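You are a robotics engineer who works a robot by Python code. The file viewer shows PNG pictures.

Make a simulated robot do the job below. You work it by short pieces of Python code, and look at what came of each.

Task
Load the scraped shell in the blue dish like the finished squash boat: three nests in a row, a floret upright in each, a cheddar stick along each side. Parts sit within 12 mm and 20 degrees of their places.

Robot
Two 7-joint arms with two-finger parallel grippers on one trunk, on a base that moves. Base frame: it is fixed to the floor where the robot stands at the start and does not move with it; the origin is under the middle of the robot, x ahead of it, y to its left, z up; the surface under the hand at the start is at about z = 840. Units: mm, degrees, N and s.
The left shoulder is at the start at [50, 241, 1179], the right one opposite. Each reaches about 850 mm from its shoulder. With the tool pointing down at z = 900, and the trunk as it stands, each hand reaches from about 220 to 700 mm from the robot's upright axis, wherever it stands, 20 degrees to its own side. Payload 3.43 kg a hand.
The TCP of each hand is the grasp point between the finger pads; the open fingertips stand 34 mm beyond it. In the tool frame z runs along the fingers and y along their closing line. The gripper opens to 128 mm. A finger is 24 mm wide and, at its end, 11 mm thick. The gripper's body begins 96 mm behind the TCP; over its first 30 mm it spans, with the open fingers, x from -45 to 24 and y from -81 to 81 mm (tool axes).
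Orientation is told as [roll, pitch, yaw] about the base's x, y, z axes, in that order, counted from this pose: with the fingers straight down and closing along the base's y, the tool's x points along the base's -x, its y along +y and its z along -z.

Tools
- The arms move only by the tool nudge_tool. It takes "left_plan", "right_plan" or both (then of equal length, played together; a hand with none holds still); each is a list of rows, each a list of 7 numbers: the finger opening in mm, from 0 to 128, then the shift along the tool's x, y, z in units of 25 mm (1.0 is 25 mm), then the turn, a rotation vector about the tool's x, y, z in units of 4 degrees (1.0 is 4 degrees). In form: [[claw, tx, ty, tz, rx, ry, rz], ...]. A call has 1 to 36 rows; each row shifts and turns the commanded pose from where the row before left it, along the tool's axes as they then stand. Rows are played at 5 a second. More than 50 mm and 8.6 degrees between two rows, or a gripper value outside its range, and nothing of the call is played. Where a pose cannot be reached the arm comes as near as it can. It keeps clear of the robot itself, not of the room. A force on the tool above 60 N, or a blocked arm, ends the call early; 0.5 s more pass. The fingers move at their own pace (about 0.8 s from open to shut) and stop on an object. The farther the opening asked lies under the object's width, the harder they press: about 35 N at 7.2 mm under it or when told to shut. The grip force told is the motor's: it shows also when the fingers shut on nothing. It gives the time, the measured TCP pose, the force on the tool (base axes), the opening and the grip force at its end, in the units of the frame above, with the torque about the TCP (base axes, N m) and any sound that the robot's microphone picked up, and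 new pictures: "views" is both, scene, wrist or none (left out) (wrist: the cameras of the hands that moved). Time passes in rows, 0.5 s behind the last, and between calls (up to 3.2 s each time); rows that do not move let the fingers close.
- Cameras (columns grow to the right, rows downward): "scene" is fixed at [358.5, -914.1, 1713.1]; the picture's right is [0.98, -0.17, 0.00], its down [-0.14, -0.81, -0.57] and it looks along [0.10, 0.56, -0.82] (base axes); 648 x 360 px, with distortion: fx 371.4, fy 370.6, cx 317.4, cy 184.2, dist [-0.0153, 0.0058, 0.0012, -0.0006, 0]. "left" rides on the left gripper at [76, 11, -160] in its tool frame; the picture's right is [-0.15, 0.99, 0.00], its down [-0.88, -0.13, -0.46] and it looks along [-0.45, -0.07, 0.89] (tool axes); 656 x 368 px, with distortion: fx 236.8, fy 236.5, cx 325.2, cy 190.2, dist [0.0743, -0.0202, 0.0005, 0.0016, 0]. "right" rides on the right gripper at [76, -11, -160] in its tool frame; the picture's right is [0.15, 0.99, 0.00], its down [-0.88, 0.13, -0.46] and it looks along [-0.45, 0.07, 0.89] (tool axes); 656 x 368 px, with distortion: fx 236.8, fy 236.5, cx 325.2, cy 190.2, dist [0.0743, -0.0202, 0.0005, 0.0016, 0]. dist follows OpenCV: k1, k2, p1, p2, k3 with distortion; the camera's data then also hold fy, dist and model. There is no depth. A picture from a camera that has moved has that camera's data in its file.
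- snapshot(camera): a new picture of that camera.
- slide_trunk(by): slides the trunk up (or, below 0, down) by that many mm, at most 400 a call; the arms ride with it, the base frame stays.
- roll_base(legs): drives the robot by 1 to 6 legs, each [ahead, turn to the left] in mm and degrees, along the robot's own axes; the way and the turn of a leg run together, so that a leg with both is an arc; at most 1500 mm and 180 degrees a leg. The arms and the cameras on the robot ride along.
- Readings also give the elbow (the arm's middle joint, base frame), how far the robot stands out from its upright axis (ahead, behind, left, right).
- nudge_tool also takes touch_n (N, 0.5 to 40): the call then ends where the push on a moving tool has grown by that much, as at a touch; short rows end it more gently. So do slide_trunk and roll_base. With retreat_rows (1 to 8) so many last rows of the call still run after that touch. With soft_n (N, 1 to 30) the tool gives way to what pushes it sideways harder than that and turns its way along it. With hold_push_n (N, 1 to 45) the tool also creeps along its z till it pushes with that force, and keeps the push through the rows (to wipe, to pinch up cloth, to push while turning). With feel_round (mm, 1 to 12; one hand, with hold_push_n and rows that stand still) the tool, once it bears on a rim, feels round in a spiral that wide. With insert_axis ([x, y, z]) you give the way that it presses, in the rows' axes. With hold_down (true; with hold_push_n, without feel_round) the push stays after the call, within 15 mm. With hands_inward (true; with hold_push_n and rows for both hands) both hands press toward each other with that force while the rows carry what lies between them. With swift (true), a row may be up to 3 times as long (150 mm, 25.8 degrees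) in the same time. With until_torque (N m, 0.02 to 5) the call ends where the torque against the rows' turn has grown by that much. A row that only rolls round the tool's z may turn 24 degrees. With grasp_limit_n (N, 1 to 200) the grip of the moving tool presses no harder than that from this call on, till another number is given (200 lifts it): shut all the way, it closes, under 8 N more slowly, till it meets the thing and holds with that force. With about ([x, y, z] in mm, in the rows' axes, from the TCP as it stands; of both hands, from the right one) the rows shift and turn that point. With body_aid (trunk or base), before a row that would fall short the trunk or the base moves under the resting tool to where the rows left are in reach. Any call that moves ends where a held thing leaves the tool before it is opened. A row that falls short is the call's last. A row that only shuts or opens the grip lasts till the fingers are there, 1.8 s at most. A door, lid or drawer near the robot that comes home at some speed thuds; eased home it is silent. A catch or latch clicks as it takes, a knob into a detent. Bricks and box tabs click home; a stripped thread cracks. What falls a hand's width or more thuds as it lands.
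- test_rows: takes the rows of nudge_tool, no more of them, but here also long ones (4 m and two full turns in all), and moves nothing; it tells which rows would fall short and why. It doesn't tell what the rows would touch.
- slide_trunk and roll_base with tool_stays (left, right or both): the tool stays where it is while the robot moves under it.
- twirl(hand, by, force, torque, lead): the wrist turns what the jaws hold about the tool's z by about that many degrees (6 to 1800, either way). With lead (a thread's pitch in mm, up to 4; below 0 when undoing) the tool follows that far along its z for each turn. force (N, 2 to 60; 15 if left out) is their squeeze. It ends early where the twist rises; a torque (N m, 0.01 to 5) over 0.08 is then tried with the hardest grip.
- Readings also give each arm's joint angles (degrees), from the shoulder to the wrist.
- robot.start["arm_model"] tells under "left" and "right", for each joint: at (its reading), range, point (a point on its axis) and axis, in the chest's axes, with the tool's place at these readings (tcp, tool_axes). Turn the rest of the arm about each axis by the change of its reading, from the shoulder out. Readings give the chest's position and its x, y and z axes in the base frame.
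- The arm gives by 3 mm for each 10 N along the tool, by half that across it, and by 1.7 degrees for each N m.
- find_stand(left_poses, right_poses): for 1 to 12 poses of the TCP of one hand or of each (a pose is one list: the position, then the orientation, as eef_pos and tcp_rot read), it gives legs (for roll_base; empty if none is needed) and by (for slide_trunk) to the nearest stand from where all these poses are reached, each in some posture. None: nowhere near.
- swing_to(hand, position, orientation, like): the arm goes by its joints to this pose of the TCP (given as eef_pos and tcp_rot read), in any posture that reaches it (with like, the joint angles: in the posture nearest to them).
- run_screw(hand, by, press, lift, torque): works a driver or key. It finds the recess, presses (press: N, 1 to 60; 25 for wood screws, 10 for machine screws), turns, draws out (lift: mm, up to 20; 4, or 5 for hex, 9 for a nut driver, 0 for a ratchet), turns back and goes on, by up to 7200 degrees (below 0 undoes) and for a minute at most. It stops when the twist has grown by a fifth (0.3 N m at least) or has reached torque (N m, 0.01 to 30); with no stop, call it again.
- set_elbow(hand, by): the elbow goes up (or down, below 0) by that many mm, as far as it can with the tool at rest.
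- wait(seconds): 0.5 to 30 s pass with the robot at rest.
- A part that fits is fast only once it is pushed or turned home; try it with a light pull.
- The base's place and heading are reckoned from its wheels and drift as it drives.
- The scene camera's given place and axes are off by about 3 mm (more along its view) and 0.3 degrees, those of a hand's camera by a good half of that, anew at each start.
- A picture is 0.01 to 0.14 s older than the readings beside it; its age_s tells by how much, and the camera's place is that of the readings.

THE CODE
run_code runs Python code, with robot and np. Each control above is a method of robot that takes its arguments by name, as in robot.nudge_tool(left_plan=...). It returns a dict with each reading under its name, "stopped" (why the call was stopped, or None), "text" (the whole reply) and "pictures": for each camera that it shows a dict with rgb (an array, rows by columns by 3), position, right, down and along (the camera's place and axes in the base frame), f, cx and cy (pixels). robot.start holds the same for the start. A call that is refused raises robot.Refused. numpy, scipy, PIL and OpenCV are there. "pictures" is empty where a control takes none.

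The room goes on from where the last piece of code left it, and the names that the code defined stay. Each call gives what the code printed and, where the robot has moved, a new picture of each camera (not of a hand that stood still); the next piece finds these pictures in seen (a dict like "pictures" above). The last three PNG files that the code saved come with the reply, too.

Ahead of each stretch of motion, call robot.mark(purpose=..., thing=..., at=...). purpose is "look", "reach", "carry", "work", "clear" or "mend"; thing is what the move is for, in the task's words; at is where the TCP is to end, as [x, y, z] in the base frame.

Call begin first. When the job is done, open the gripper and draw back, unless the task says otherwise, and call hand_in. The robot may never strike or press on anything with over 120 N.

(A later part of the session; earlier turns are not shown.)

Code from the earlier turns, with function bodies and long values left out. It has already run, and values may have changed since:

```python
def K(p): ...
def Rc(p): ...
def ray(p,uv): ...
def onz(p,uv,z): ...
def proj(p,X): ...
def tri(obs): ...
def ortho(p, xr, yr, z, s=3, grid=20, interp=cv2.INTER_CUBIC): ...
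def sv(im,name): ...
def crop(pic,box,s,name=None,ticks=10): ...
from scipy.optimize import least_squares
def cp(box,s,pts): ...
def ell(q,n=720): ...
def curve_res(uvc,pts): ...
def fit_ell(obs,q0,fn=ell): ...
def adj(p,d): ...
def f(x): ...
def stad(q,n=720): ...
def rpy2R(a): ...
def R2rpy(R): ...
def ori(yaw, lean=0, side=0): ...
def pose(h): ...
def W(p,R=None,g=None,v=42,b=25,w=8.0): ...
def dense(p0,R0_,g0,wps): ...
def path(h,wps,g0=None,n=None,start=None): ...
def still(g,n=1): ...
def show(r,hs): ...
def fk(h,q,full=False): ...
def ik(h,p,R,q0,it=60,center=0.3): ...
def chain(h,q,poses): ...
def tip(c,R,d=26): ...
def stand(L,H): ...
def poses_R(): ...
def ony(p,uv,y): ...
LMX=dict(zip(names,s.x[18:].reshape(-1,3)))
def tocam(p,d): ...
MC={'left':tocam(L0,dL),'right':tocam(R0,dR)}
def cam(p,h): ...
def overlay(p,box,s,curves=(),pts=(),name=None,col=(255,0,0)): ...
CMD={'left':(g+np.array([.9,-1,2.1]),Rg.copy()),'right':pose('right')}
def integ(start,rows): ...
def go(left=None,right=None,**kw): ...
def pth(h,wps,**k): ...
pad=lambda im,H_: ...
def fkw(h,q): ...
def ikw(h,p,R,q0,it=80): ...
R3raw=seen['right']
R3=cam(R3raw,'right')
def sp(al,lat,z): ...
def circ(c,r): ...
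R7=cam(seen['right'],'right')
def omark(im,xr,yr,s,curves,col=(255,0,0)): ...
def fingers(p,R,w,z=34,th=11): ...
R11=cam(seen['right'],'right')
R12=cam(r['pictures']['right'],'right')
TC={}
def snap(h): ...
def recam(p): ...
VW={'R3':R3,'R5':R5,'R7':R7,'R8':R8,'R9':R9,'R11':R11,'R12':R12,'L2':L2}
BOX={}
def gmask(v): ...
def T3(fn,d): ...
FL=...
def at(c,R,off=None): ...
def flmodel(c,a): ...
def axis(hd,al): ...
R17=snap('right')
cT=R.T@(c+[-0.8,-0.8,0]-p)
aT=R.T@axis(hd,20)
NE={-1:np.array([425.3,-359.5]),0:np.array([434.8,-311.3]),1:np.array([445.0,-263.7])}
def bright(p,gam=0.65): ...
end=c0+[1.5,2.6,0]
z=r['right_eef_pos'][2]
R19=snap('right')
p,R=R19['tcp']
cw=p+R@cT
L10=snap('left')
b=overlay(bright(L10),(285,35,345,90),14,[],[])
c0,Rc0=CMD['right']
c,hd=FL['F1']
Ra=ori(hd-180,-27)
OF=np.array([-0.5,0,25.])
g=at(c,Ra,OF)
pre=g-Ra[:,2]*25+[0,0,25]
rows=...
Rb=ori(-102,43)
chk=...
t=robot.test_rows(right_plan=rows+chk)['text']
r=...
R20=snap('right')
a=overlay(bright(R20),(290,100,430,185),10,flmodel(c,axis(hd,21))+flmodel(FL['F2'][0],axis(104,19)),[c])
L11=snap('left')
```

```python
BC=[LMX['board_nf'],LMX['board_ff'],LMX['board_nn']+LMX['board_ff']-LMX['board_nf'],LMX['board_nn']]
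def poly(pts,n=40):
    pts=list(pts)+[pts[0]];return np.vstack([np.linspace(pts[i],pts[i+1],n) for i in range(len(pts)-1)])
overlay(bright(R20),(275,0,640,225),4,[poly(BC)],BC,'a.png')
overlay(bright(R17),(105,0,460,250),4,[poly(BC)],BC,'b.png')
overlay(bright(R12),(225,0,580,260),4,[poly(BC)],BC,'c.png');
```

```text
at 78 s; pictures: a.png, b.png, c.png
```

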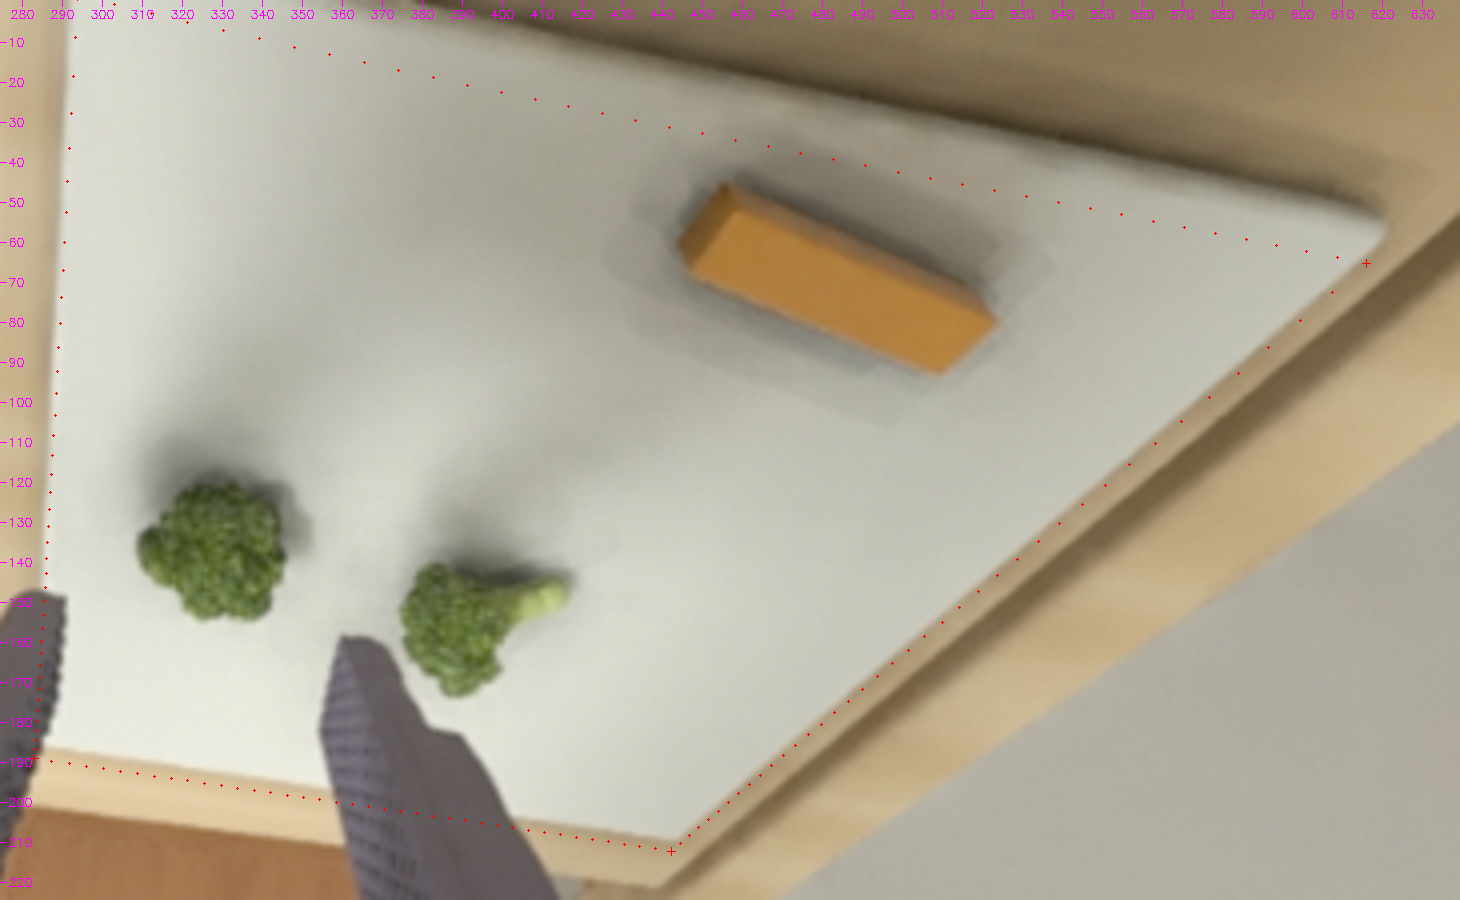

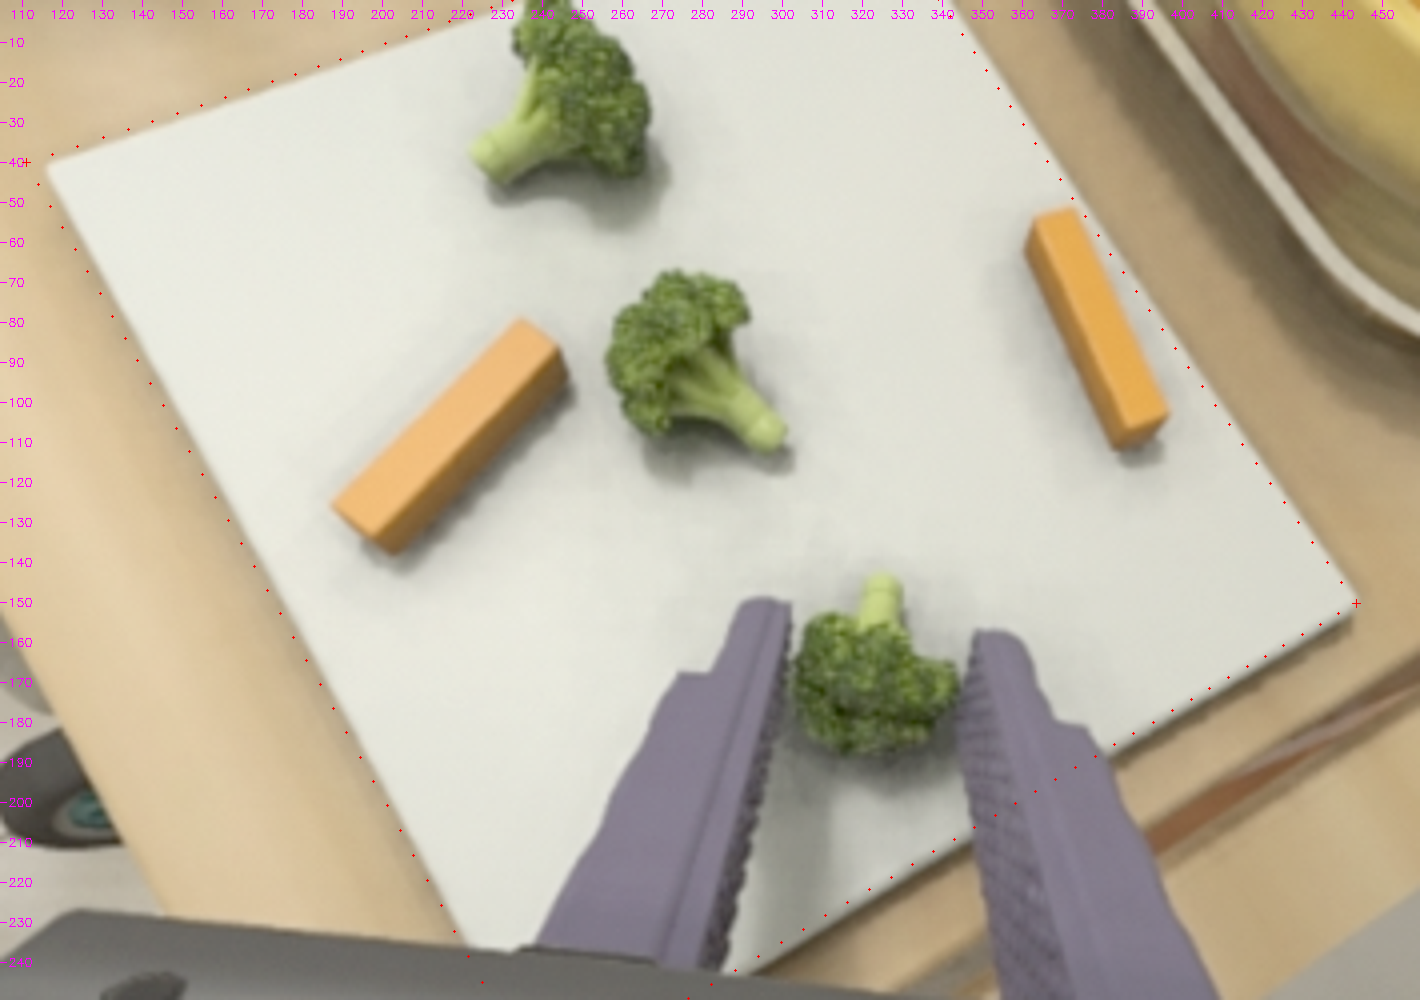

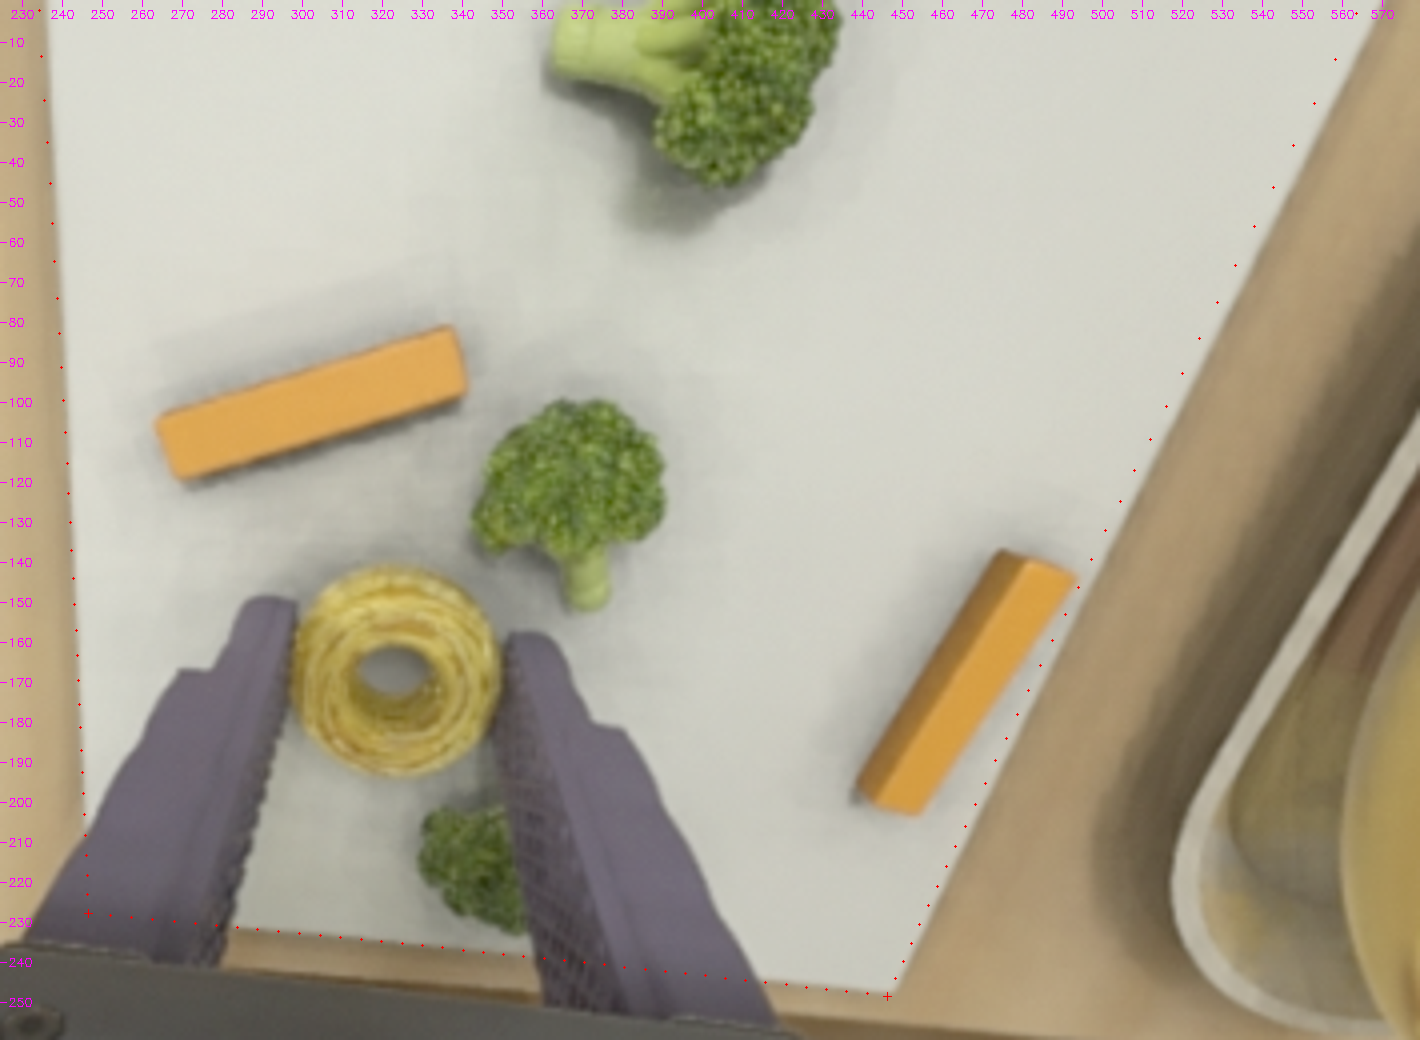

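```python
def fromortho(v,x0,y1,z,s,pt): return proj(v,np.array([x0+pt[0]/s,y1-pt[1]/s,z]))
OBS=[]
def add(v,conv,d):
    for k,pt in d.items(): OBS.append((v,k,conv(pt)))
VV={'R3':R3,'R7':R7,'R11':R11,'R12':R12,'R17':R17,'R20':R20}
add('R20',lambda pt:cp((275,0),4,pt),dict(A=(688,272),B=(735,200),C=(997,322),D=(941,376),fn=(1385,235),nn=(673,840)))
add('R17',lambda pt:cp((105,0),4,pt),dict(A=(1034,217),B=(1075,207),C=(1169,412),D=(1128,432),E=(332,506),F=(521,318),G=(562,348),H=(373,541),nf=(47,167),fn=(1358,606)))
add('R12',lambda pt:cp((225,0),4,pt),dict(E=(154,420),F=(452,325),G=(468,393),H=(178,481),A=(1027,559),B=(1076,577),C=(918,814),D=(872,808),fn=(895,993)))
add('R3',lambda pt:cp((155,0),6,pt),dict(F=(806,327),G=(750,376),A=(827,1042),B=(827,1098),C=(535,1108),D=(530,1054),ff=(1398,1025)))
add('R11',lambda pt:fromortho(R11,330,-500,864,4.5,pt),dict(E=(105,367),F=(364,309),G=(375,360),H=(119,420),A=(870,535),B=(917,556),C=(828,804),D=(780,786)))
add('R7',lambda pt:fromortho(R7,350,-560,866,5,pt),dict(F=(289,49),G=(300,104),C=(803,592),D=(750,586)))
keys=['A','B','C','D','E','F','G','H','fn','nn','nf','ff'];vk=list(VV)
X0=np.array([onz(VV[[o for o in OBS if o[1]==k][0][0]],[o for o in OBS if o[1]==k][0][2],861 if len(k)==1 else 850) for k in keys])
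tipuv=cp((220,125),6,[(162,105),(166,262),(1090,240),(1045,378)])
def cadj(v,m,t=np.zeros(3)): return adj(v,np.r_[Rc(v).T@m[:3]+t,Rc(v).T@m[3:]])
Rt3=Rc(R3raw).T@TC['right'][1];pt3=np.array(R3raw['position'])-Rt3@TC['right'][0]
def f(x):
    m=x[:6];tv=x[6:24].reshape(6,3);X=dict(zip(keys,x[24:].reshape(-1,3)))
    cams={k:cadj(VV[k],m,tv[i]) for i,k in enumerate(vk)}
    r=[(proj(cams[v],X[k])-uv)/0.6 for v,k,uv in OBS]
    r=list(np.concatenate(r))+list((m[:3]+MC['right'][:3])/1.8)+list((m[3:]+MC['right'][3:])/0.2)+list(tv.ravel()/0.8)
    r+=[(X[k][2]-X['A'][2])/.3 for k in 'BCDEFGH']+[(X[k][2]-X['fn'][2])/.3 for k in ('nn','nf','ff')]
    c3=cadj(R3,m);o=Rt3.T@(c3['position']-pt3);d=ray(c3,tipuv)@Rt3;tp=o+d*((34-o[2])/d[:,2])[:,None]
    r+=list(tp.mean(0)[:2]/0.5)
    return np.array(r)
sb=least_squares(f,np.r_[np.zeros(24),X0.ravel()],loss='soft_l1')
print(sb.cost,len(OBS),'mount',sb.x[:6].round(2),'total',(sb.x[:6]+MC['right']).round(2));print(dict(zip(vk,sb.x[6:24].reshape(6,3).round(1).tolist())))
XS=dict(zip(keys,sb.x[24:].reshape(-1,3)))
for k in keys:print(k,XS[k].round(1))
VC={k:cadj(VV[k],sb.x[:6],sb.x[6:24].reshape(6,3)[i]) for i,k in enumerate(vk)}
for k in ('R5','R8','R9'):VC[k]=cadj(VW[k],sb.x[:6])
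def T4(fn,d,extra):
    return tri([(VC[k],cp(BOX[fn,k],5,uv)) for k,uv in d.items()]+[(VC[k],uv) for k,uv in extra.items()])
for fn,nm,d,ex in [('F1','ring',dict(R3=(196,102),R5=(196,65),R7=(220,88),R8=(214,62),R9=(207,117)),dict(R17=cp((105,0),4,(500,155)))),
 ('F1','crown',dict(R3=(220,245),R5=(228,250),R7=(232,245),R8=(235,255),R9=(200,238)),dict(R20=cp((290,100),10,(390,385)))),
 ('F2','ring',dict(R3=(152,250),R5=(142,260),R7=(128,252),R8=(105,278),R11=(232,275),R12=(235,295)),dict(R17=cp((105,0),4,(758,425)),R20=cp((290,100),10,(1205,495)))),
 ('F2','crown',dict(R3=(230,180),R5=(235,168),R7=(260,170),R8=(270,172),R9=(220,195),R11=(212,155),R12=(212,160)),dict(R17=cp((105,0),4,(670,340)),R20=cp((290,100),10,(965,580))))]:
    X,rs=T4(fn,d,ex);print(fn,nm,X.round(1),np.abs(rs).max())
```

```text
20.513774213072157 44 mount [ 0.22  0.33  3.28 -0.01  0.24  0.09] total [2.1  0.61 2.3  0.08 0.1  0.09]
{'R3': [0.4, -0.2, 0.7], 'R7': [0.3, -0.8, -1.1], 'R11': [-0.2, -0.1, 0.1], 'R12': [0.4, 1.2, -0.6], 'R17': [-0.5, 0.2, 0.4], 'R20': [-0.3, 0.1, 0.2]}
A [ 523.6 -621.7  858.1]
B [ 534.2 -626.   857.9]
C [ 514.  -681.3  858.2]
D [ 503.2 -678.3  858.1]
E [ 351.7 -583.9  858.1]
F [ 409.8 -570.7  858.1]
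G [ 412.3 -582.1  858.1]
H [ 354.2 -595.5  858.1]
fn [ 524.  -745.4  846.3]
nn [ 310.7 -704.3  846.3]
nf [ 352.6 -472.4  846.3]
ff [ 566.9 -511.5  846.3]
F1 ring [ 432.4 -531.3  855.3] 1.2
F1 crown [ 456.5 -535.2  864.6] 1.5
F2 ring [ 436.8 -621.7  855. ] 1.3
F2 crown [ 430.6 -598.1  863.9] 2.2
at 78 s; pictures: none, as the robot has not moved
```

```python
MC['right']=MC['right']+sb.x[:6]
FL['F1']=(np.array([456.5,-535.2,864.6]),-9);FL['F2']=(np.array([430.6,-598.1,864.3]),104-360)
c,hd=FL['F1'];Ra=ori(hd-180,-27);OF=np.array([-0.5,0,26.])
err=R20['tcp'][0]-CMD['right'][0]
g=at(c,Ra,OF)-err*np.array([.6,.6,0])
r=go(right=pth('right',[W(g-Ra[:,2]*14,Ra,v=11,b=8),W(g,v=7)]))
R21=snap('right')
r=go(right=still(20,1),grasp_limit_n=9)
R22=snap('right')
sv(np.hstack([overlay(bright(v),(275,120,375,220),8,flmodel(c,axis(hd,21)),[c]) for v in (R21,R22)]),'a.png')
```

```text
t 80.8 stopped None
right [467.8, -537.5, 888.2] [0.5, -27.0, 171.1] F [0.0, -1.1, 0.3] M [-0.02, 0.01, -0.01] w 53.2 gf 0.0 q [92.6, 43.0, -114.9, 54.9, -73.3, 99.4, 3.9]
  > right joints allow a turn about the tool's z of: [170.0, -170.0]
  err right [ 0.5 -0.1  0.7] [-0.4  0.1  0.3]
t 82.1 stopped None
right [467.7, -537.5, 888.2] [0.5, -27.0, 171.1] F [0.1, -0.3, -1.1] M [0.01, -0.01, -0.03] w 37.3 gf 6.1 q [92.6, 43.0, -114.9, 54.9, -73.3, 99.4, 3.9]
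  > right joints allow a turn about the tool's z of: [170.0, -170.0]
  err right [ 0.4 -0.1  0.7] [-0.4  0.1  0.3]
at 82 s; pictures: scene, right, a.png
```

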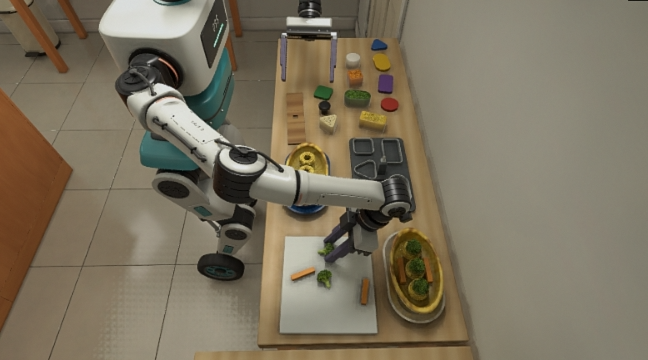

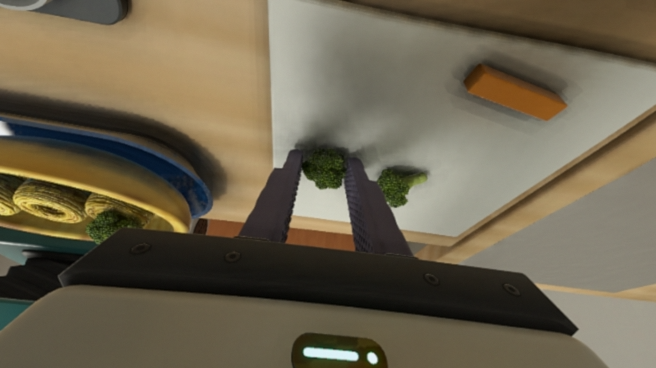

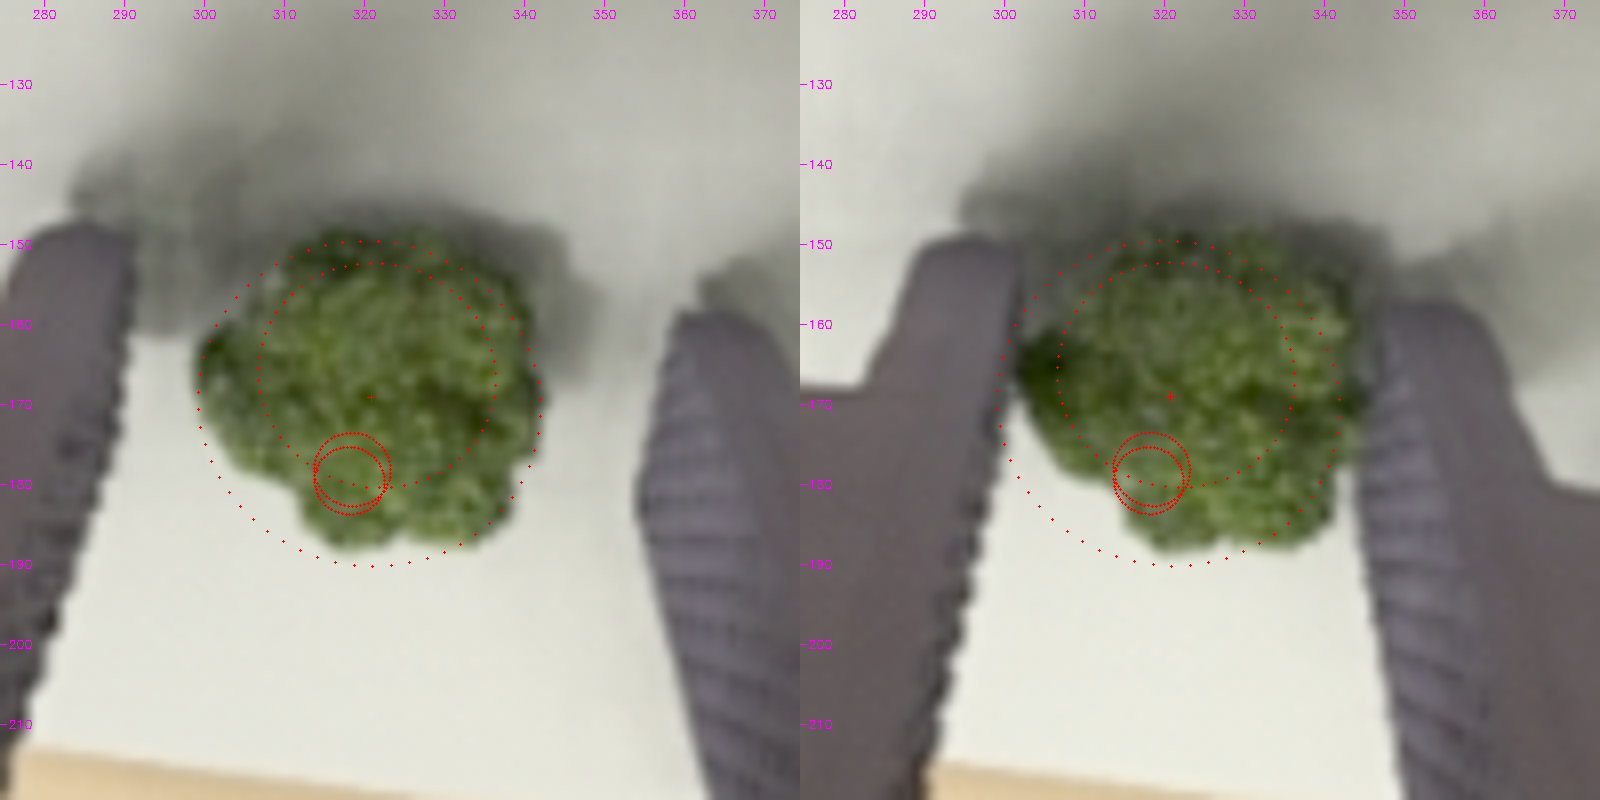

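```python
p,R=R22['tcp'];cT=R.T@(c-p);cT[1]+=2.5;aT=R.T@axis(hd,21);print(cT,aT)
Rb=ori(-102,42);print('axis at place',Rb@aT)
NE[1]=np.array([445.5,-263.5])
tg=at([*NE[1],943],Rb,cT)
c0=CMD['right'][0]
rows=pth('right',[W(c0+[-5,0,45],ori(hd-178,-22),v=20,b=25),W((c0+tg)/2+[0,0,72],ori(-140,12),b=80),W(tg+[0,0,25],Rb,b=20),W(tg,v=12)])
t=robot.test_rows(right_plan=rows)['text'];print(len(rows),t)
if 'short' not in t:
    robot.mark(purpose='carry',thing='floret',at=list(at([*NE[1],911],Rb,cT)))
    r=go(right=rows)
```

```text
[-0.1486495  -0.86721796 26.66491608] [ 0.67050961  0.00752244 -0.74186271]
axis at place [7.74948960e-03 2.77559489e-04 9.99969934e-01]
20 every row is in reach
t 86.5 stopped None
right [440.2, -280.9, 961.4] [0.1, 42.0, -101.9] F [0.6, 0.2, 0.6] M [-0.02, 0.01, -0.02] w 37.3 gf 5.8 q [93.2, 72.8, -102.4, 116.8, -56.9, 56.1, -61.9]
  > right joints allow a turn about the tool's z of: [250.0, -110.0]
  err right [-2.5  0.1 -1.5] [-0.  -0.1  0. ]
at 87 s; pictures: scene, right
```

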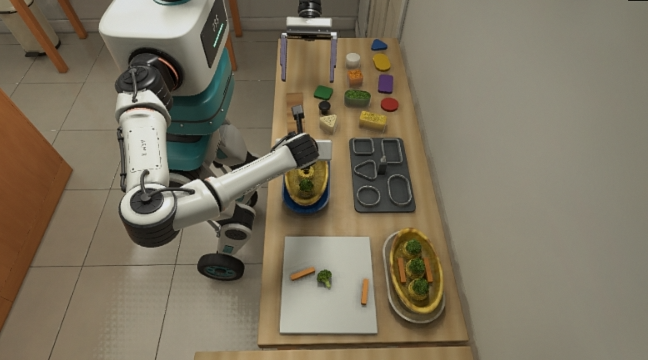

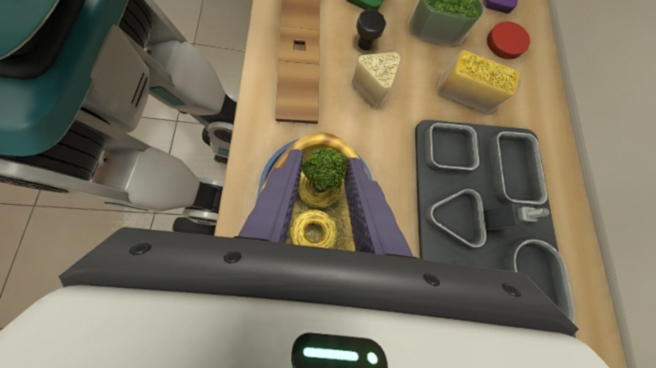

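```python
R23=snap('right');p,R=R23['tcp'];cw=p+R@cT;print(p,CMD['right'][0],'crown',cw,R@aT)
a=overlay(bright(R23),(275,125,375,255),8,flmodel(cw,R@aT)+[circ([*NE[k],898],10) for k in NE]+[circ([*NE[k],892],22) for k in (0,1)],[cw,[cw[0],cw[1],898]])
L12=snap('left')
b=overlay(bright(L12),(285,50,350,115),16,flmodel(cw,R@aT)+[circ([*NE[1],898],10)],[])
sv(np.hstack([a,b]),'a.png')
crop(bright(L12),(285,50,350,115),16,'b.png');
```

```text
[ 441.67708257 -282.68000398  960.36967641] [ 442.66160964 -281.02466479  962.91536034] crown [ 444.49986511 -265.15217953  940.45487835] [7.09551312e-03 3.63136696e-04 9.99974761e-01]
at 87 s; pictures: a.png, b.png
```

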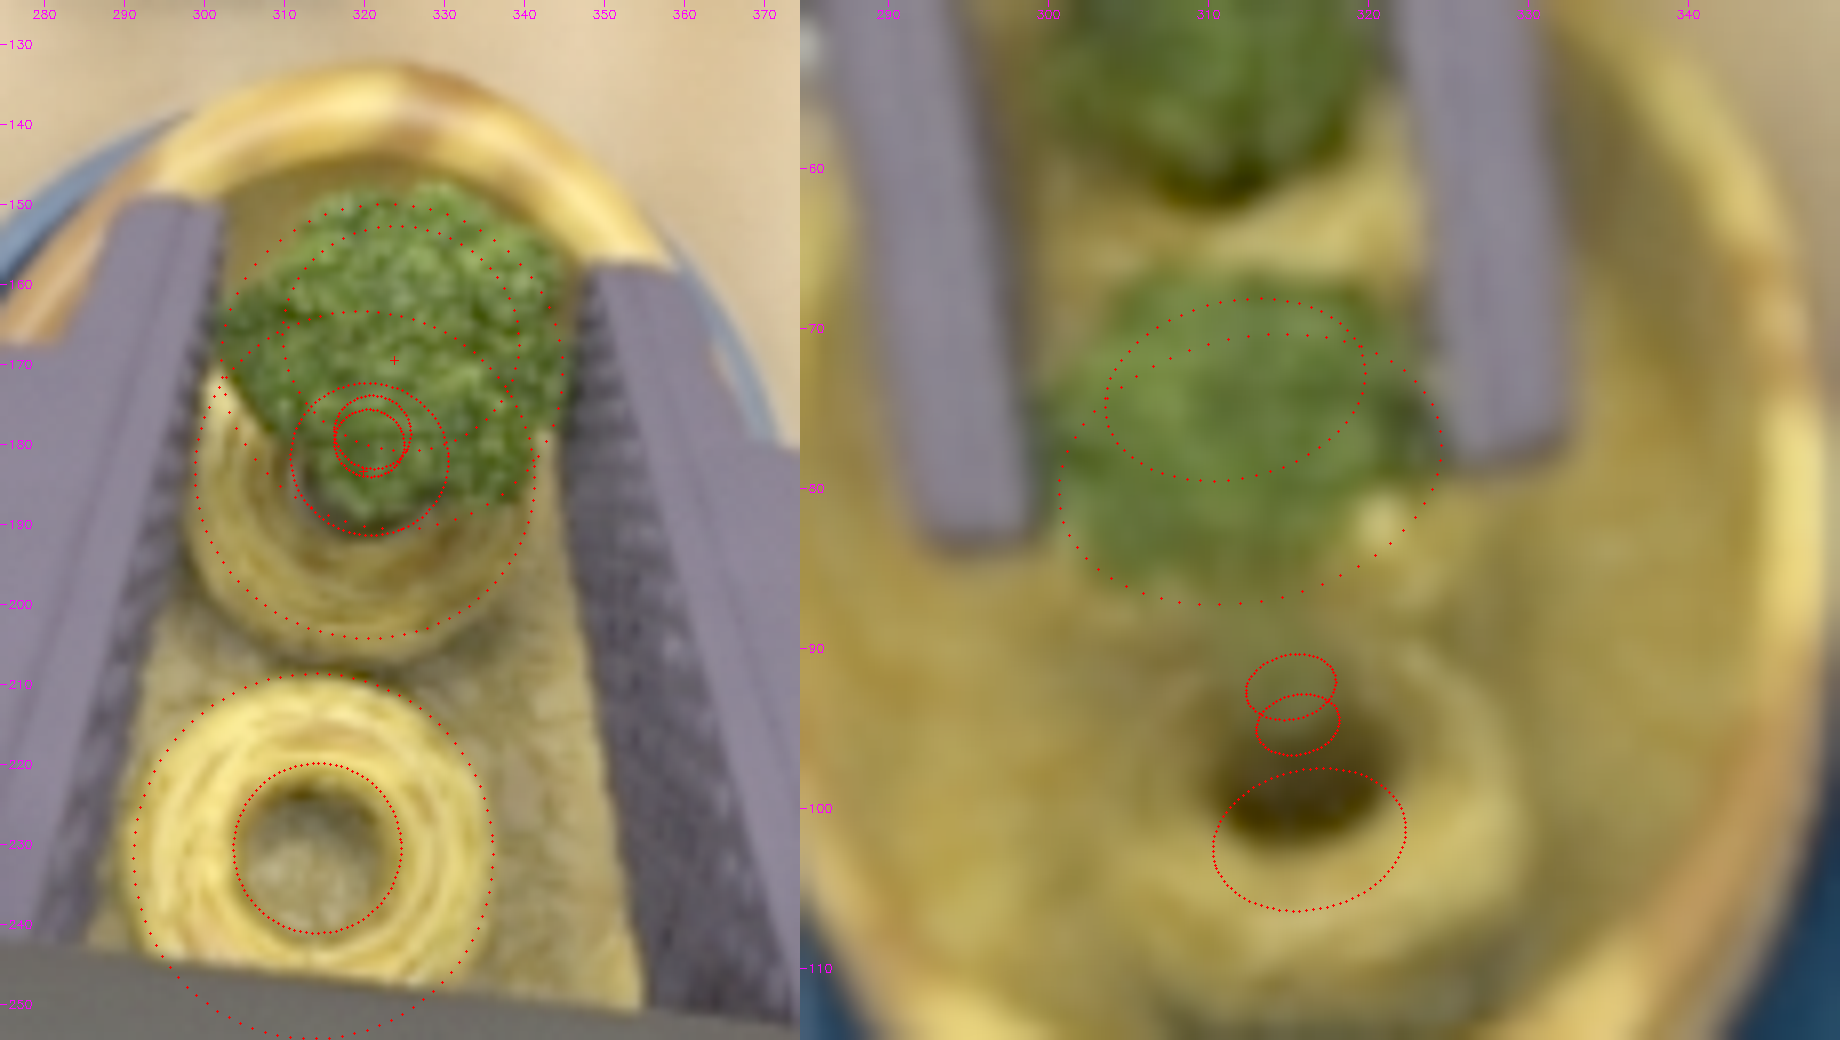

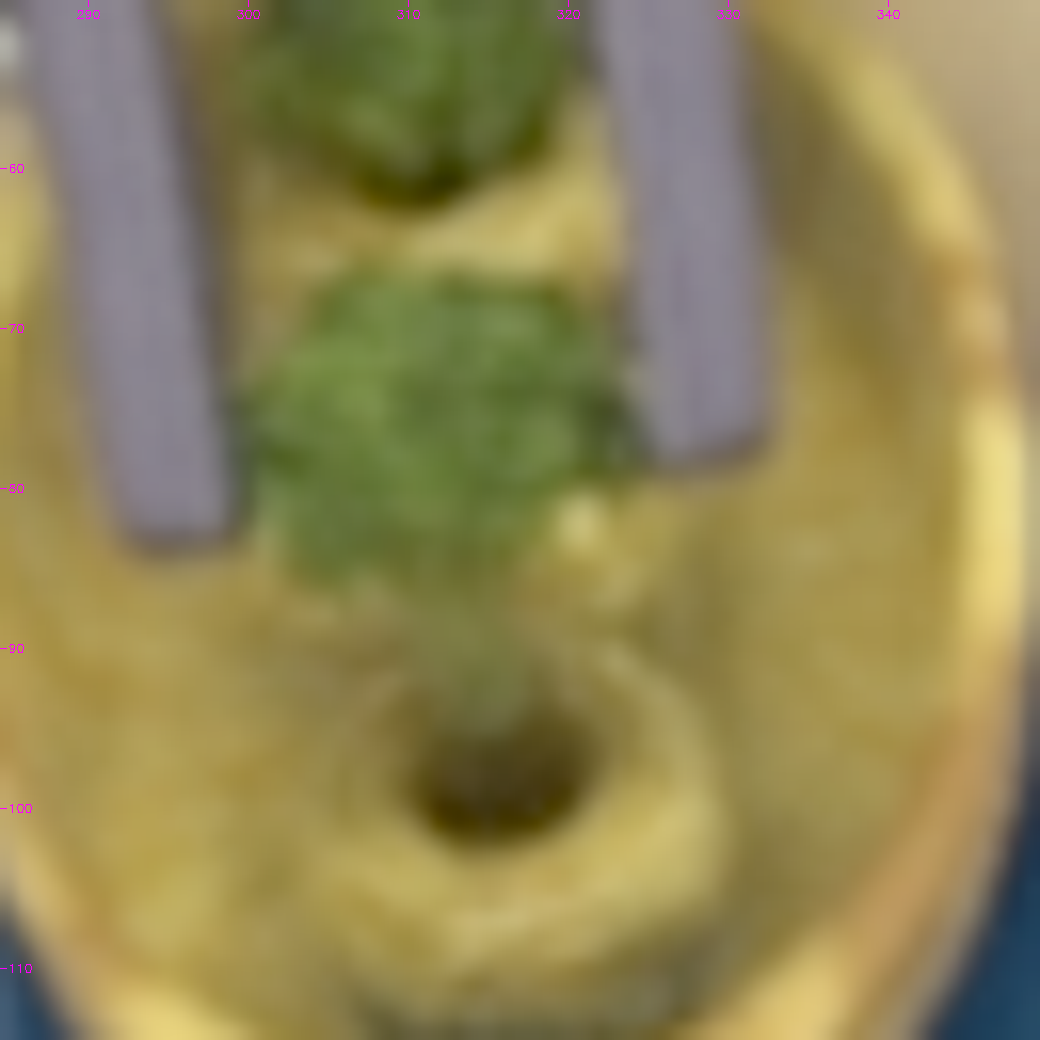

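```python
c0,Rc0=CMD['right'];end=c0+[0,0.2,0]
r=go(right=pth('right',[W(end+[0,0,-38],v=4)]),touch_n=2)
z=r['right_eef_pos'][2]
if r['stopped']:CMD['right']=(np.array([end[0],end[1],z]),Rc0)
R24=snap('right');p,R=R24['tcp'];cw=p+R@cT;print('crown',cw)
L13=snap('left')
a=overlay(bright(R24),(275,125,375,235),7,flmodel(cw,R@aT),[cw])
b=crop(bright(L13),(285,60,345,115),14)
sv(np.hstack([a,b]),'a.png')
if cw[2]<918:
    c0,Rc0=CMD['right']
    c,hd=FL['F2'];Ra=ori(hd,35);g=at(c,Ra,np.array([0.5,0,26.]));pre=g-Ra[:,2]*25+[0,0,25]
    up=c0-Rc0[:,2]*12+[0,0,40]
    rows=pth('right',[W(up,g=48,v=16,b=20),W((up+pre)/2+[0,0,50],ori(-180,25),g=48,b=90),W(pre+[0,0,30],ori(hd+6,34),g=52,b=20),W(pre,Ra,v=18)],g0=48)
    t=robot.test_rows(right_plan=rows)['text'];print(len(rows),t)
    if 'short' not in t:
        robot.mark(purpose='clear',thing='floret',at=list(up))
        r=go(right=still(48,2))
        robot.mark(purpose='reach',thing='floret',at=list(g))
        r=go(right=rows)
```

```text
t 88.8 stopped stopped in row 9 (right hand): the force on the tool changed by as much as was asked; the commanded pose now lies on the row's line, as far along as the tool got
right [440.9, -281.0, 934.4] [0.0, 42.0, -102.0] F [-0.9, -0.3, 0.3] M [0.0, 0.0, 0.0] w 37.3 gf 5.7 q [89.5, 71.9, -103.2, 115.6, -58.2, 53.3, -64.2]
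  > right joints allow a turn about the tool's z of: [250.0, -110.0]
  > stopped in row 9 (right hand): the force on the tool changed by as much as was asked; the commanded pose now lies on the row's line, as far along as the tool got
  err right [0. 0. 0.] [0. 0. 0.]
crown [ 445.7525507  -265.62371983  915.76446106]
26 every row is in reach
t 89.6 stopped None
right [442.2, -281.5, 934.6] [0.0, 42.0, -102.0] F [-0.2, -0.2, 0.5] M [-0.01, 0.02, -0.04] w 48.2 gf 0.0 q [89.5, 71.8, -103.2, 115.4, -58.1, 53.3, -64.2]
  > right joints allow a turn about the tool's z of: [250.0, -110.0]
  err right [-0.5 -0.7  0.2] [-0.  0. -0.]
t 95.2 stopped None
right [422.6, -569.8, 931.7] [-0.2, 35.4, 104.0] F [0.7, -0.3, 0.4] M [-0.03, 0.02, 0.03] w 52.2 gf 0.1 q [87.9, 75.7, -100.6, 119.3, -130.5, 90.5, 109.6]
  > right joints allow a turn about the tool's z of: [60.0, -290.0]
  err right [-0.8 -0.5  0.9] [-0.3 -0.3  0.1]
at 95 s; pictures: scene, right, a.png
```

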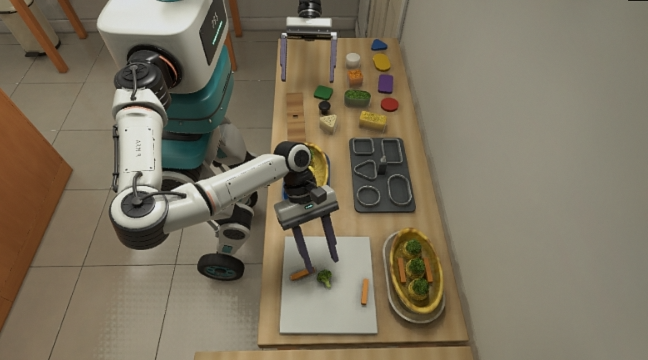

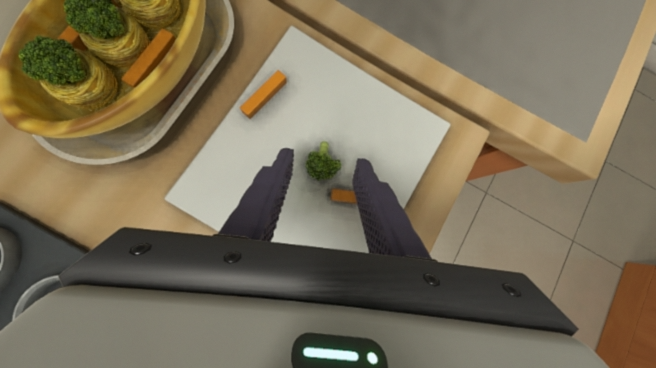

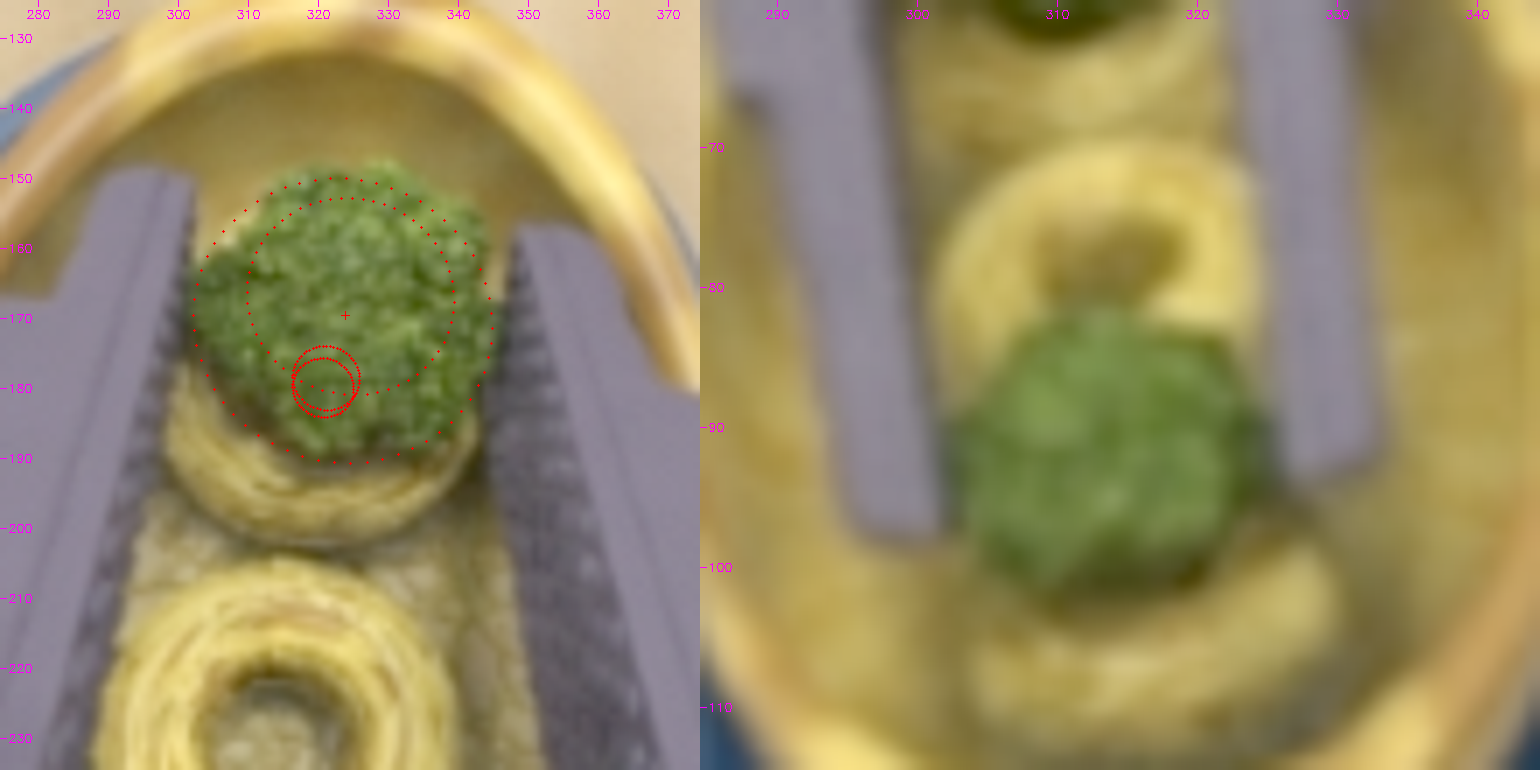

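```python
R25=snap('right');print(R25['tcp'][0],CMD['right'][0])
a=overlay(R25,(285,125,375,215),9,flmodel(c,axis(hd,21))+[poly([XS[k] for k in 'EFGH'],20)],[c])
L14=snap('left');b=crop(bright(L14),(275,35,360,125),9)
sv(np.hstack([a,b]),'a.png')
crop(bright(R25),(0,0,240,170),6,'b.png');
```

```text
[ 421.6138847  -570.17638119  931.57484896] [ 423.42411896 -569.31911313  930.78996604]
at 95 s; pictures: a.png, b.png
```

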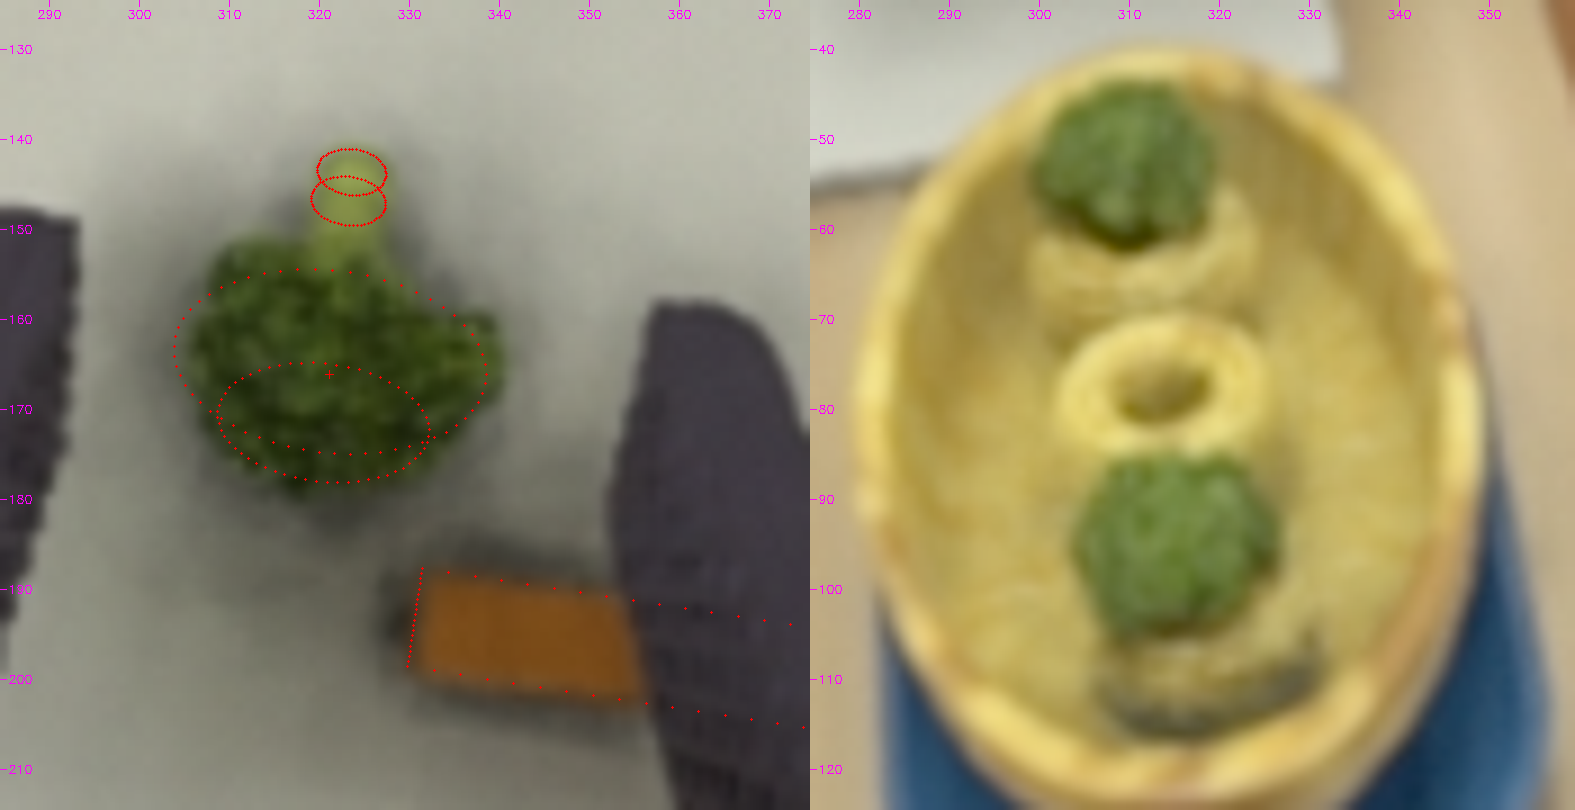

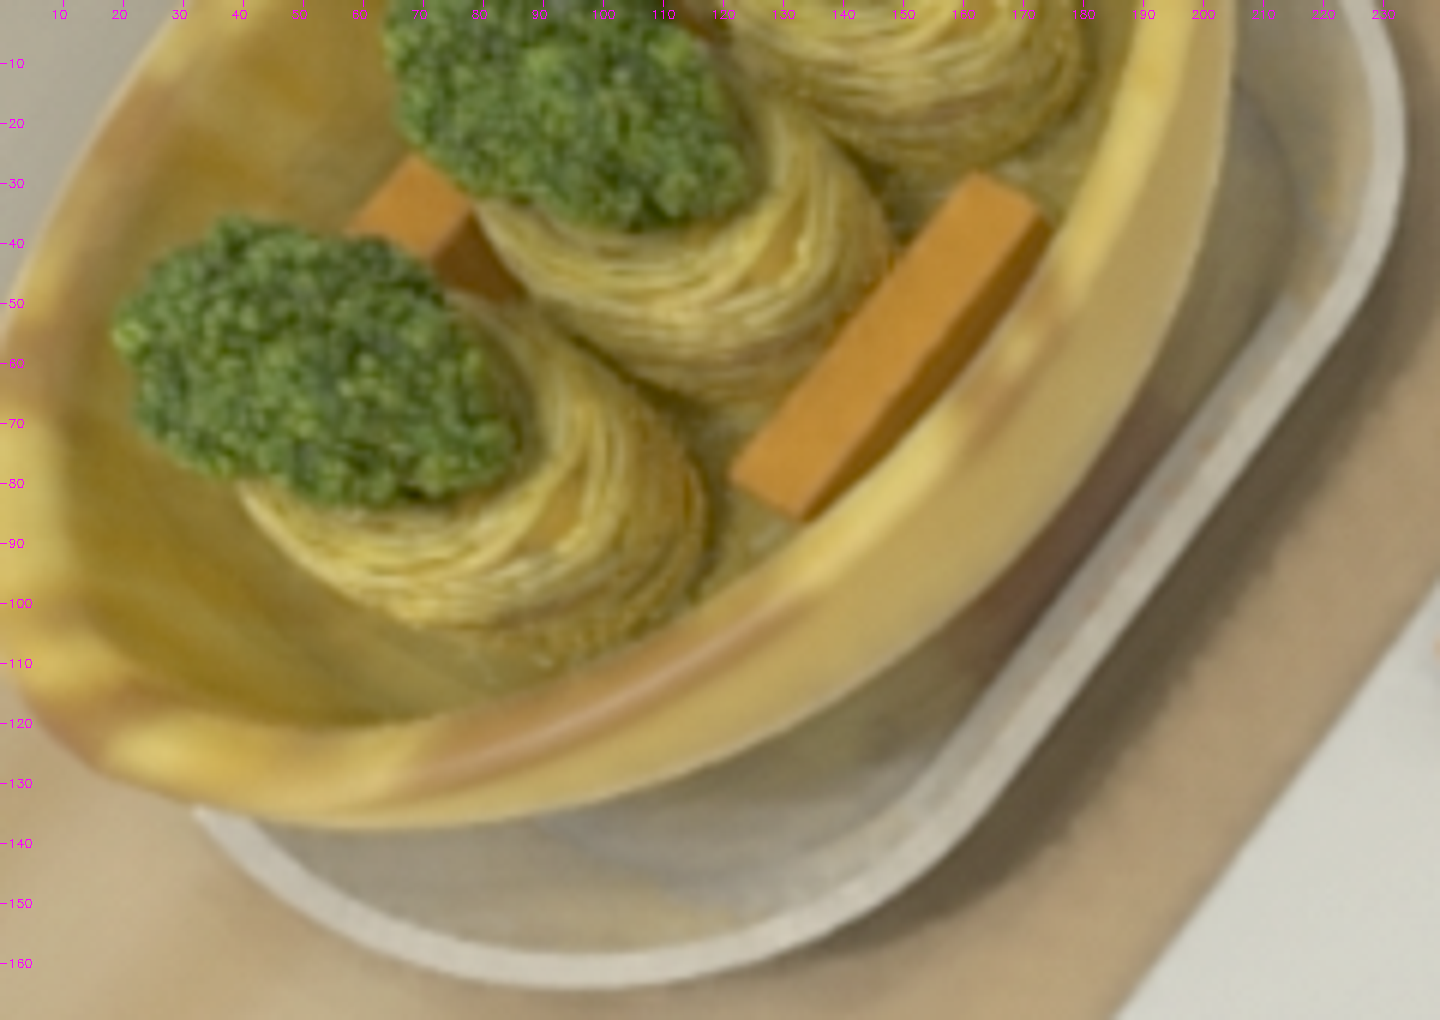

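```python
c=c+[-1.0,-0.4,0]
err=R25['tcp'][0]-CMD['right'][0]
g=at(c,Ra,np.array([0.5,0,26.]))-err*np.array([.6,.6,0])
r=go(right=pth('right',[W(g-Ra[:,2]*16,Ra,v=11,b=8),W(g,v=7)]))
R26=snap('right')
r=go(right=still(20,1),grasp_limit_n=9)
R27=snap('right')
sv(np.hstack([overlay(bright(v),(275,120,375,220),8,flmodel(c,axis(hd,21)),[c]) for v in (R26,R27)]),'a.png')
```

```text
t 96.7 stopped None
right [426.8, -584.9, 887.3] [0.0, 35.4, 104.2] F [0.4, -0.1, 0.2] M [-0.02, 0.0, -0.04] w 52.2 gf 0.0 q [84.2, 74.7, -102.9, 115.1, -133.9, 84.7, 110.4]
  > right joints allow a turn about the tool's z of: [60.0, -290.0]
  err right [-0.2 -1.8  2. ] [-0.4 -0.1  0.2]
t 98.2 stopped None
right [426.7, -585.0, 887.2] [0.0, 35.3, 104.2] F [0.1, 1.1, 0.3] M [-0.01, -0.01, -0.01] w 37.2 gf 8.0 q [84.2, 74.7, -102.9, 115.1, -133.9, 84.6, 110.4]
  > right joints allow a turn about the tool's z of: [60.0, -290.0]
  err right [-0.3 -1.9  1.9] [-0.3 -0.1  0.2]
at 98 s; pictures: scene, right, a.png
```

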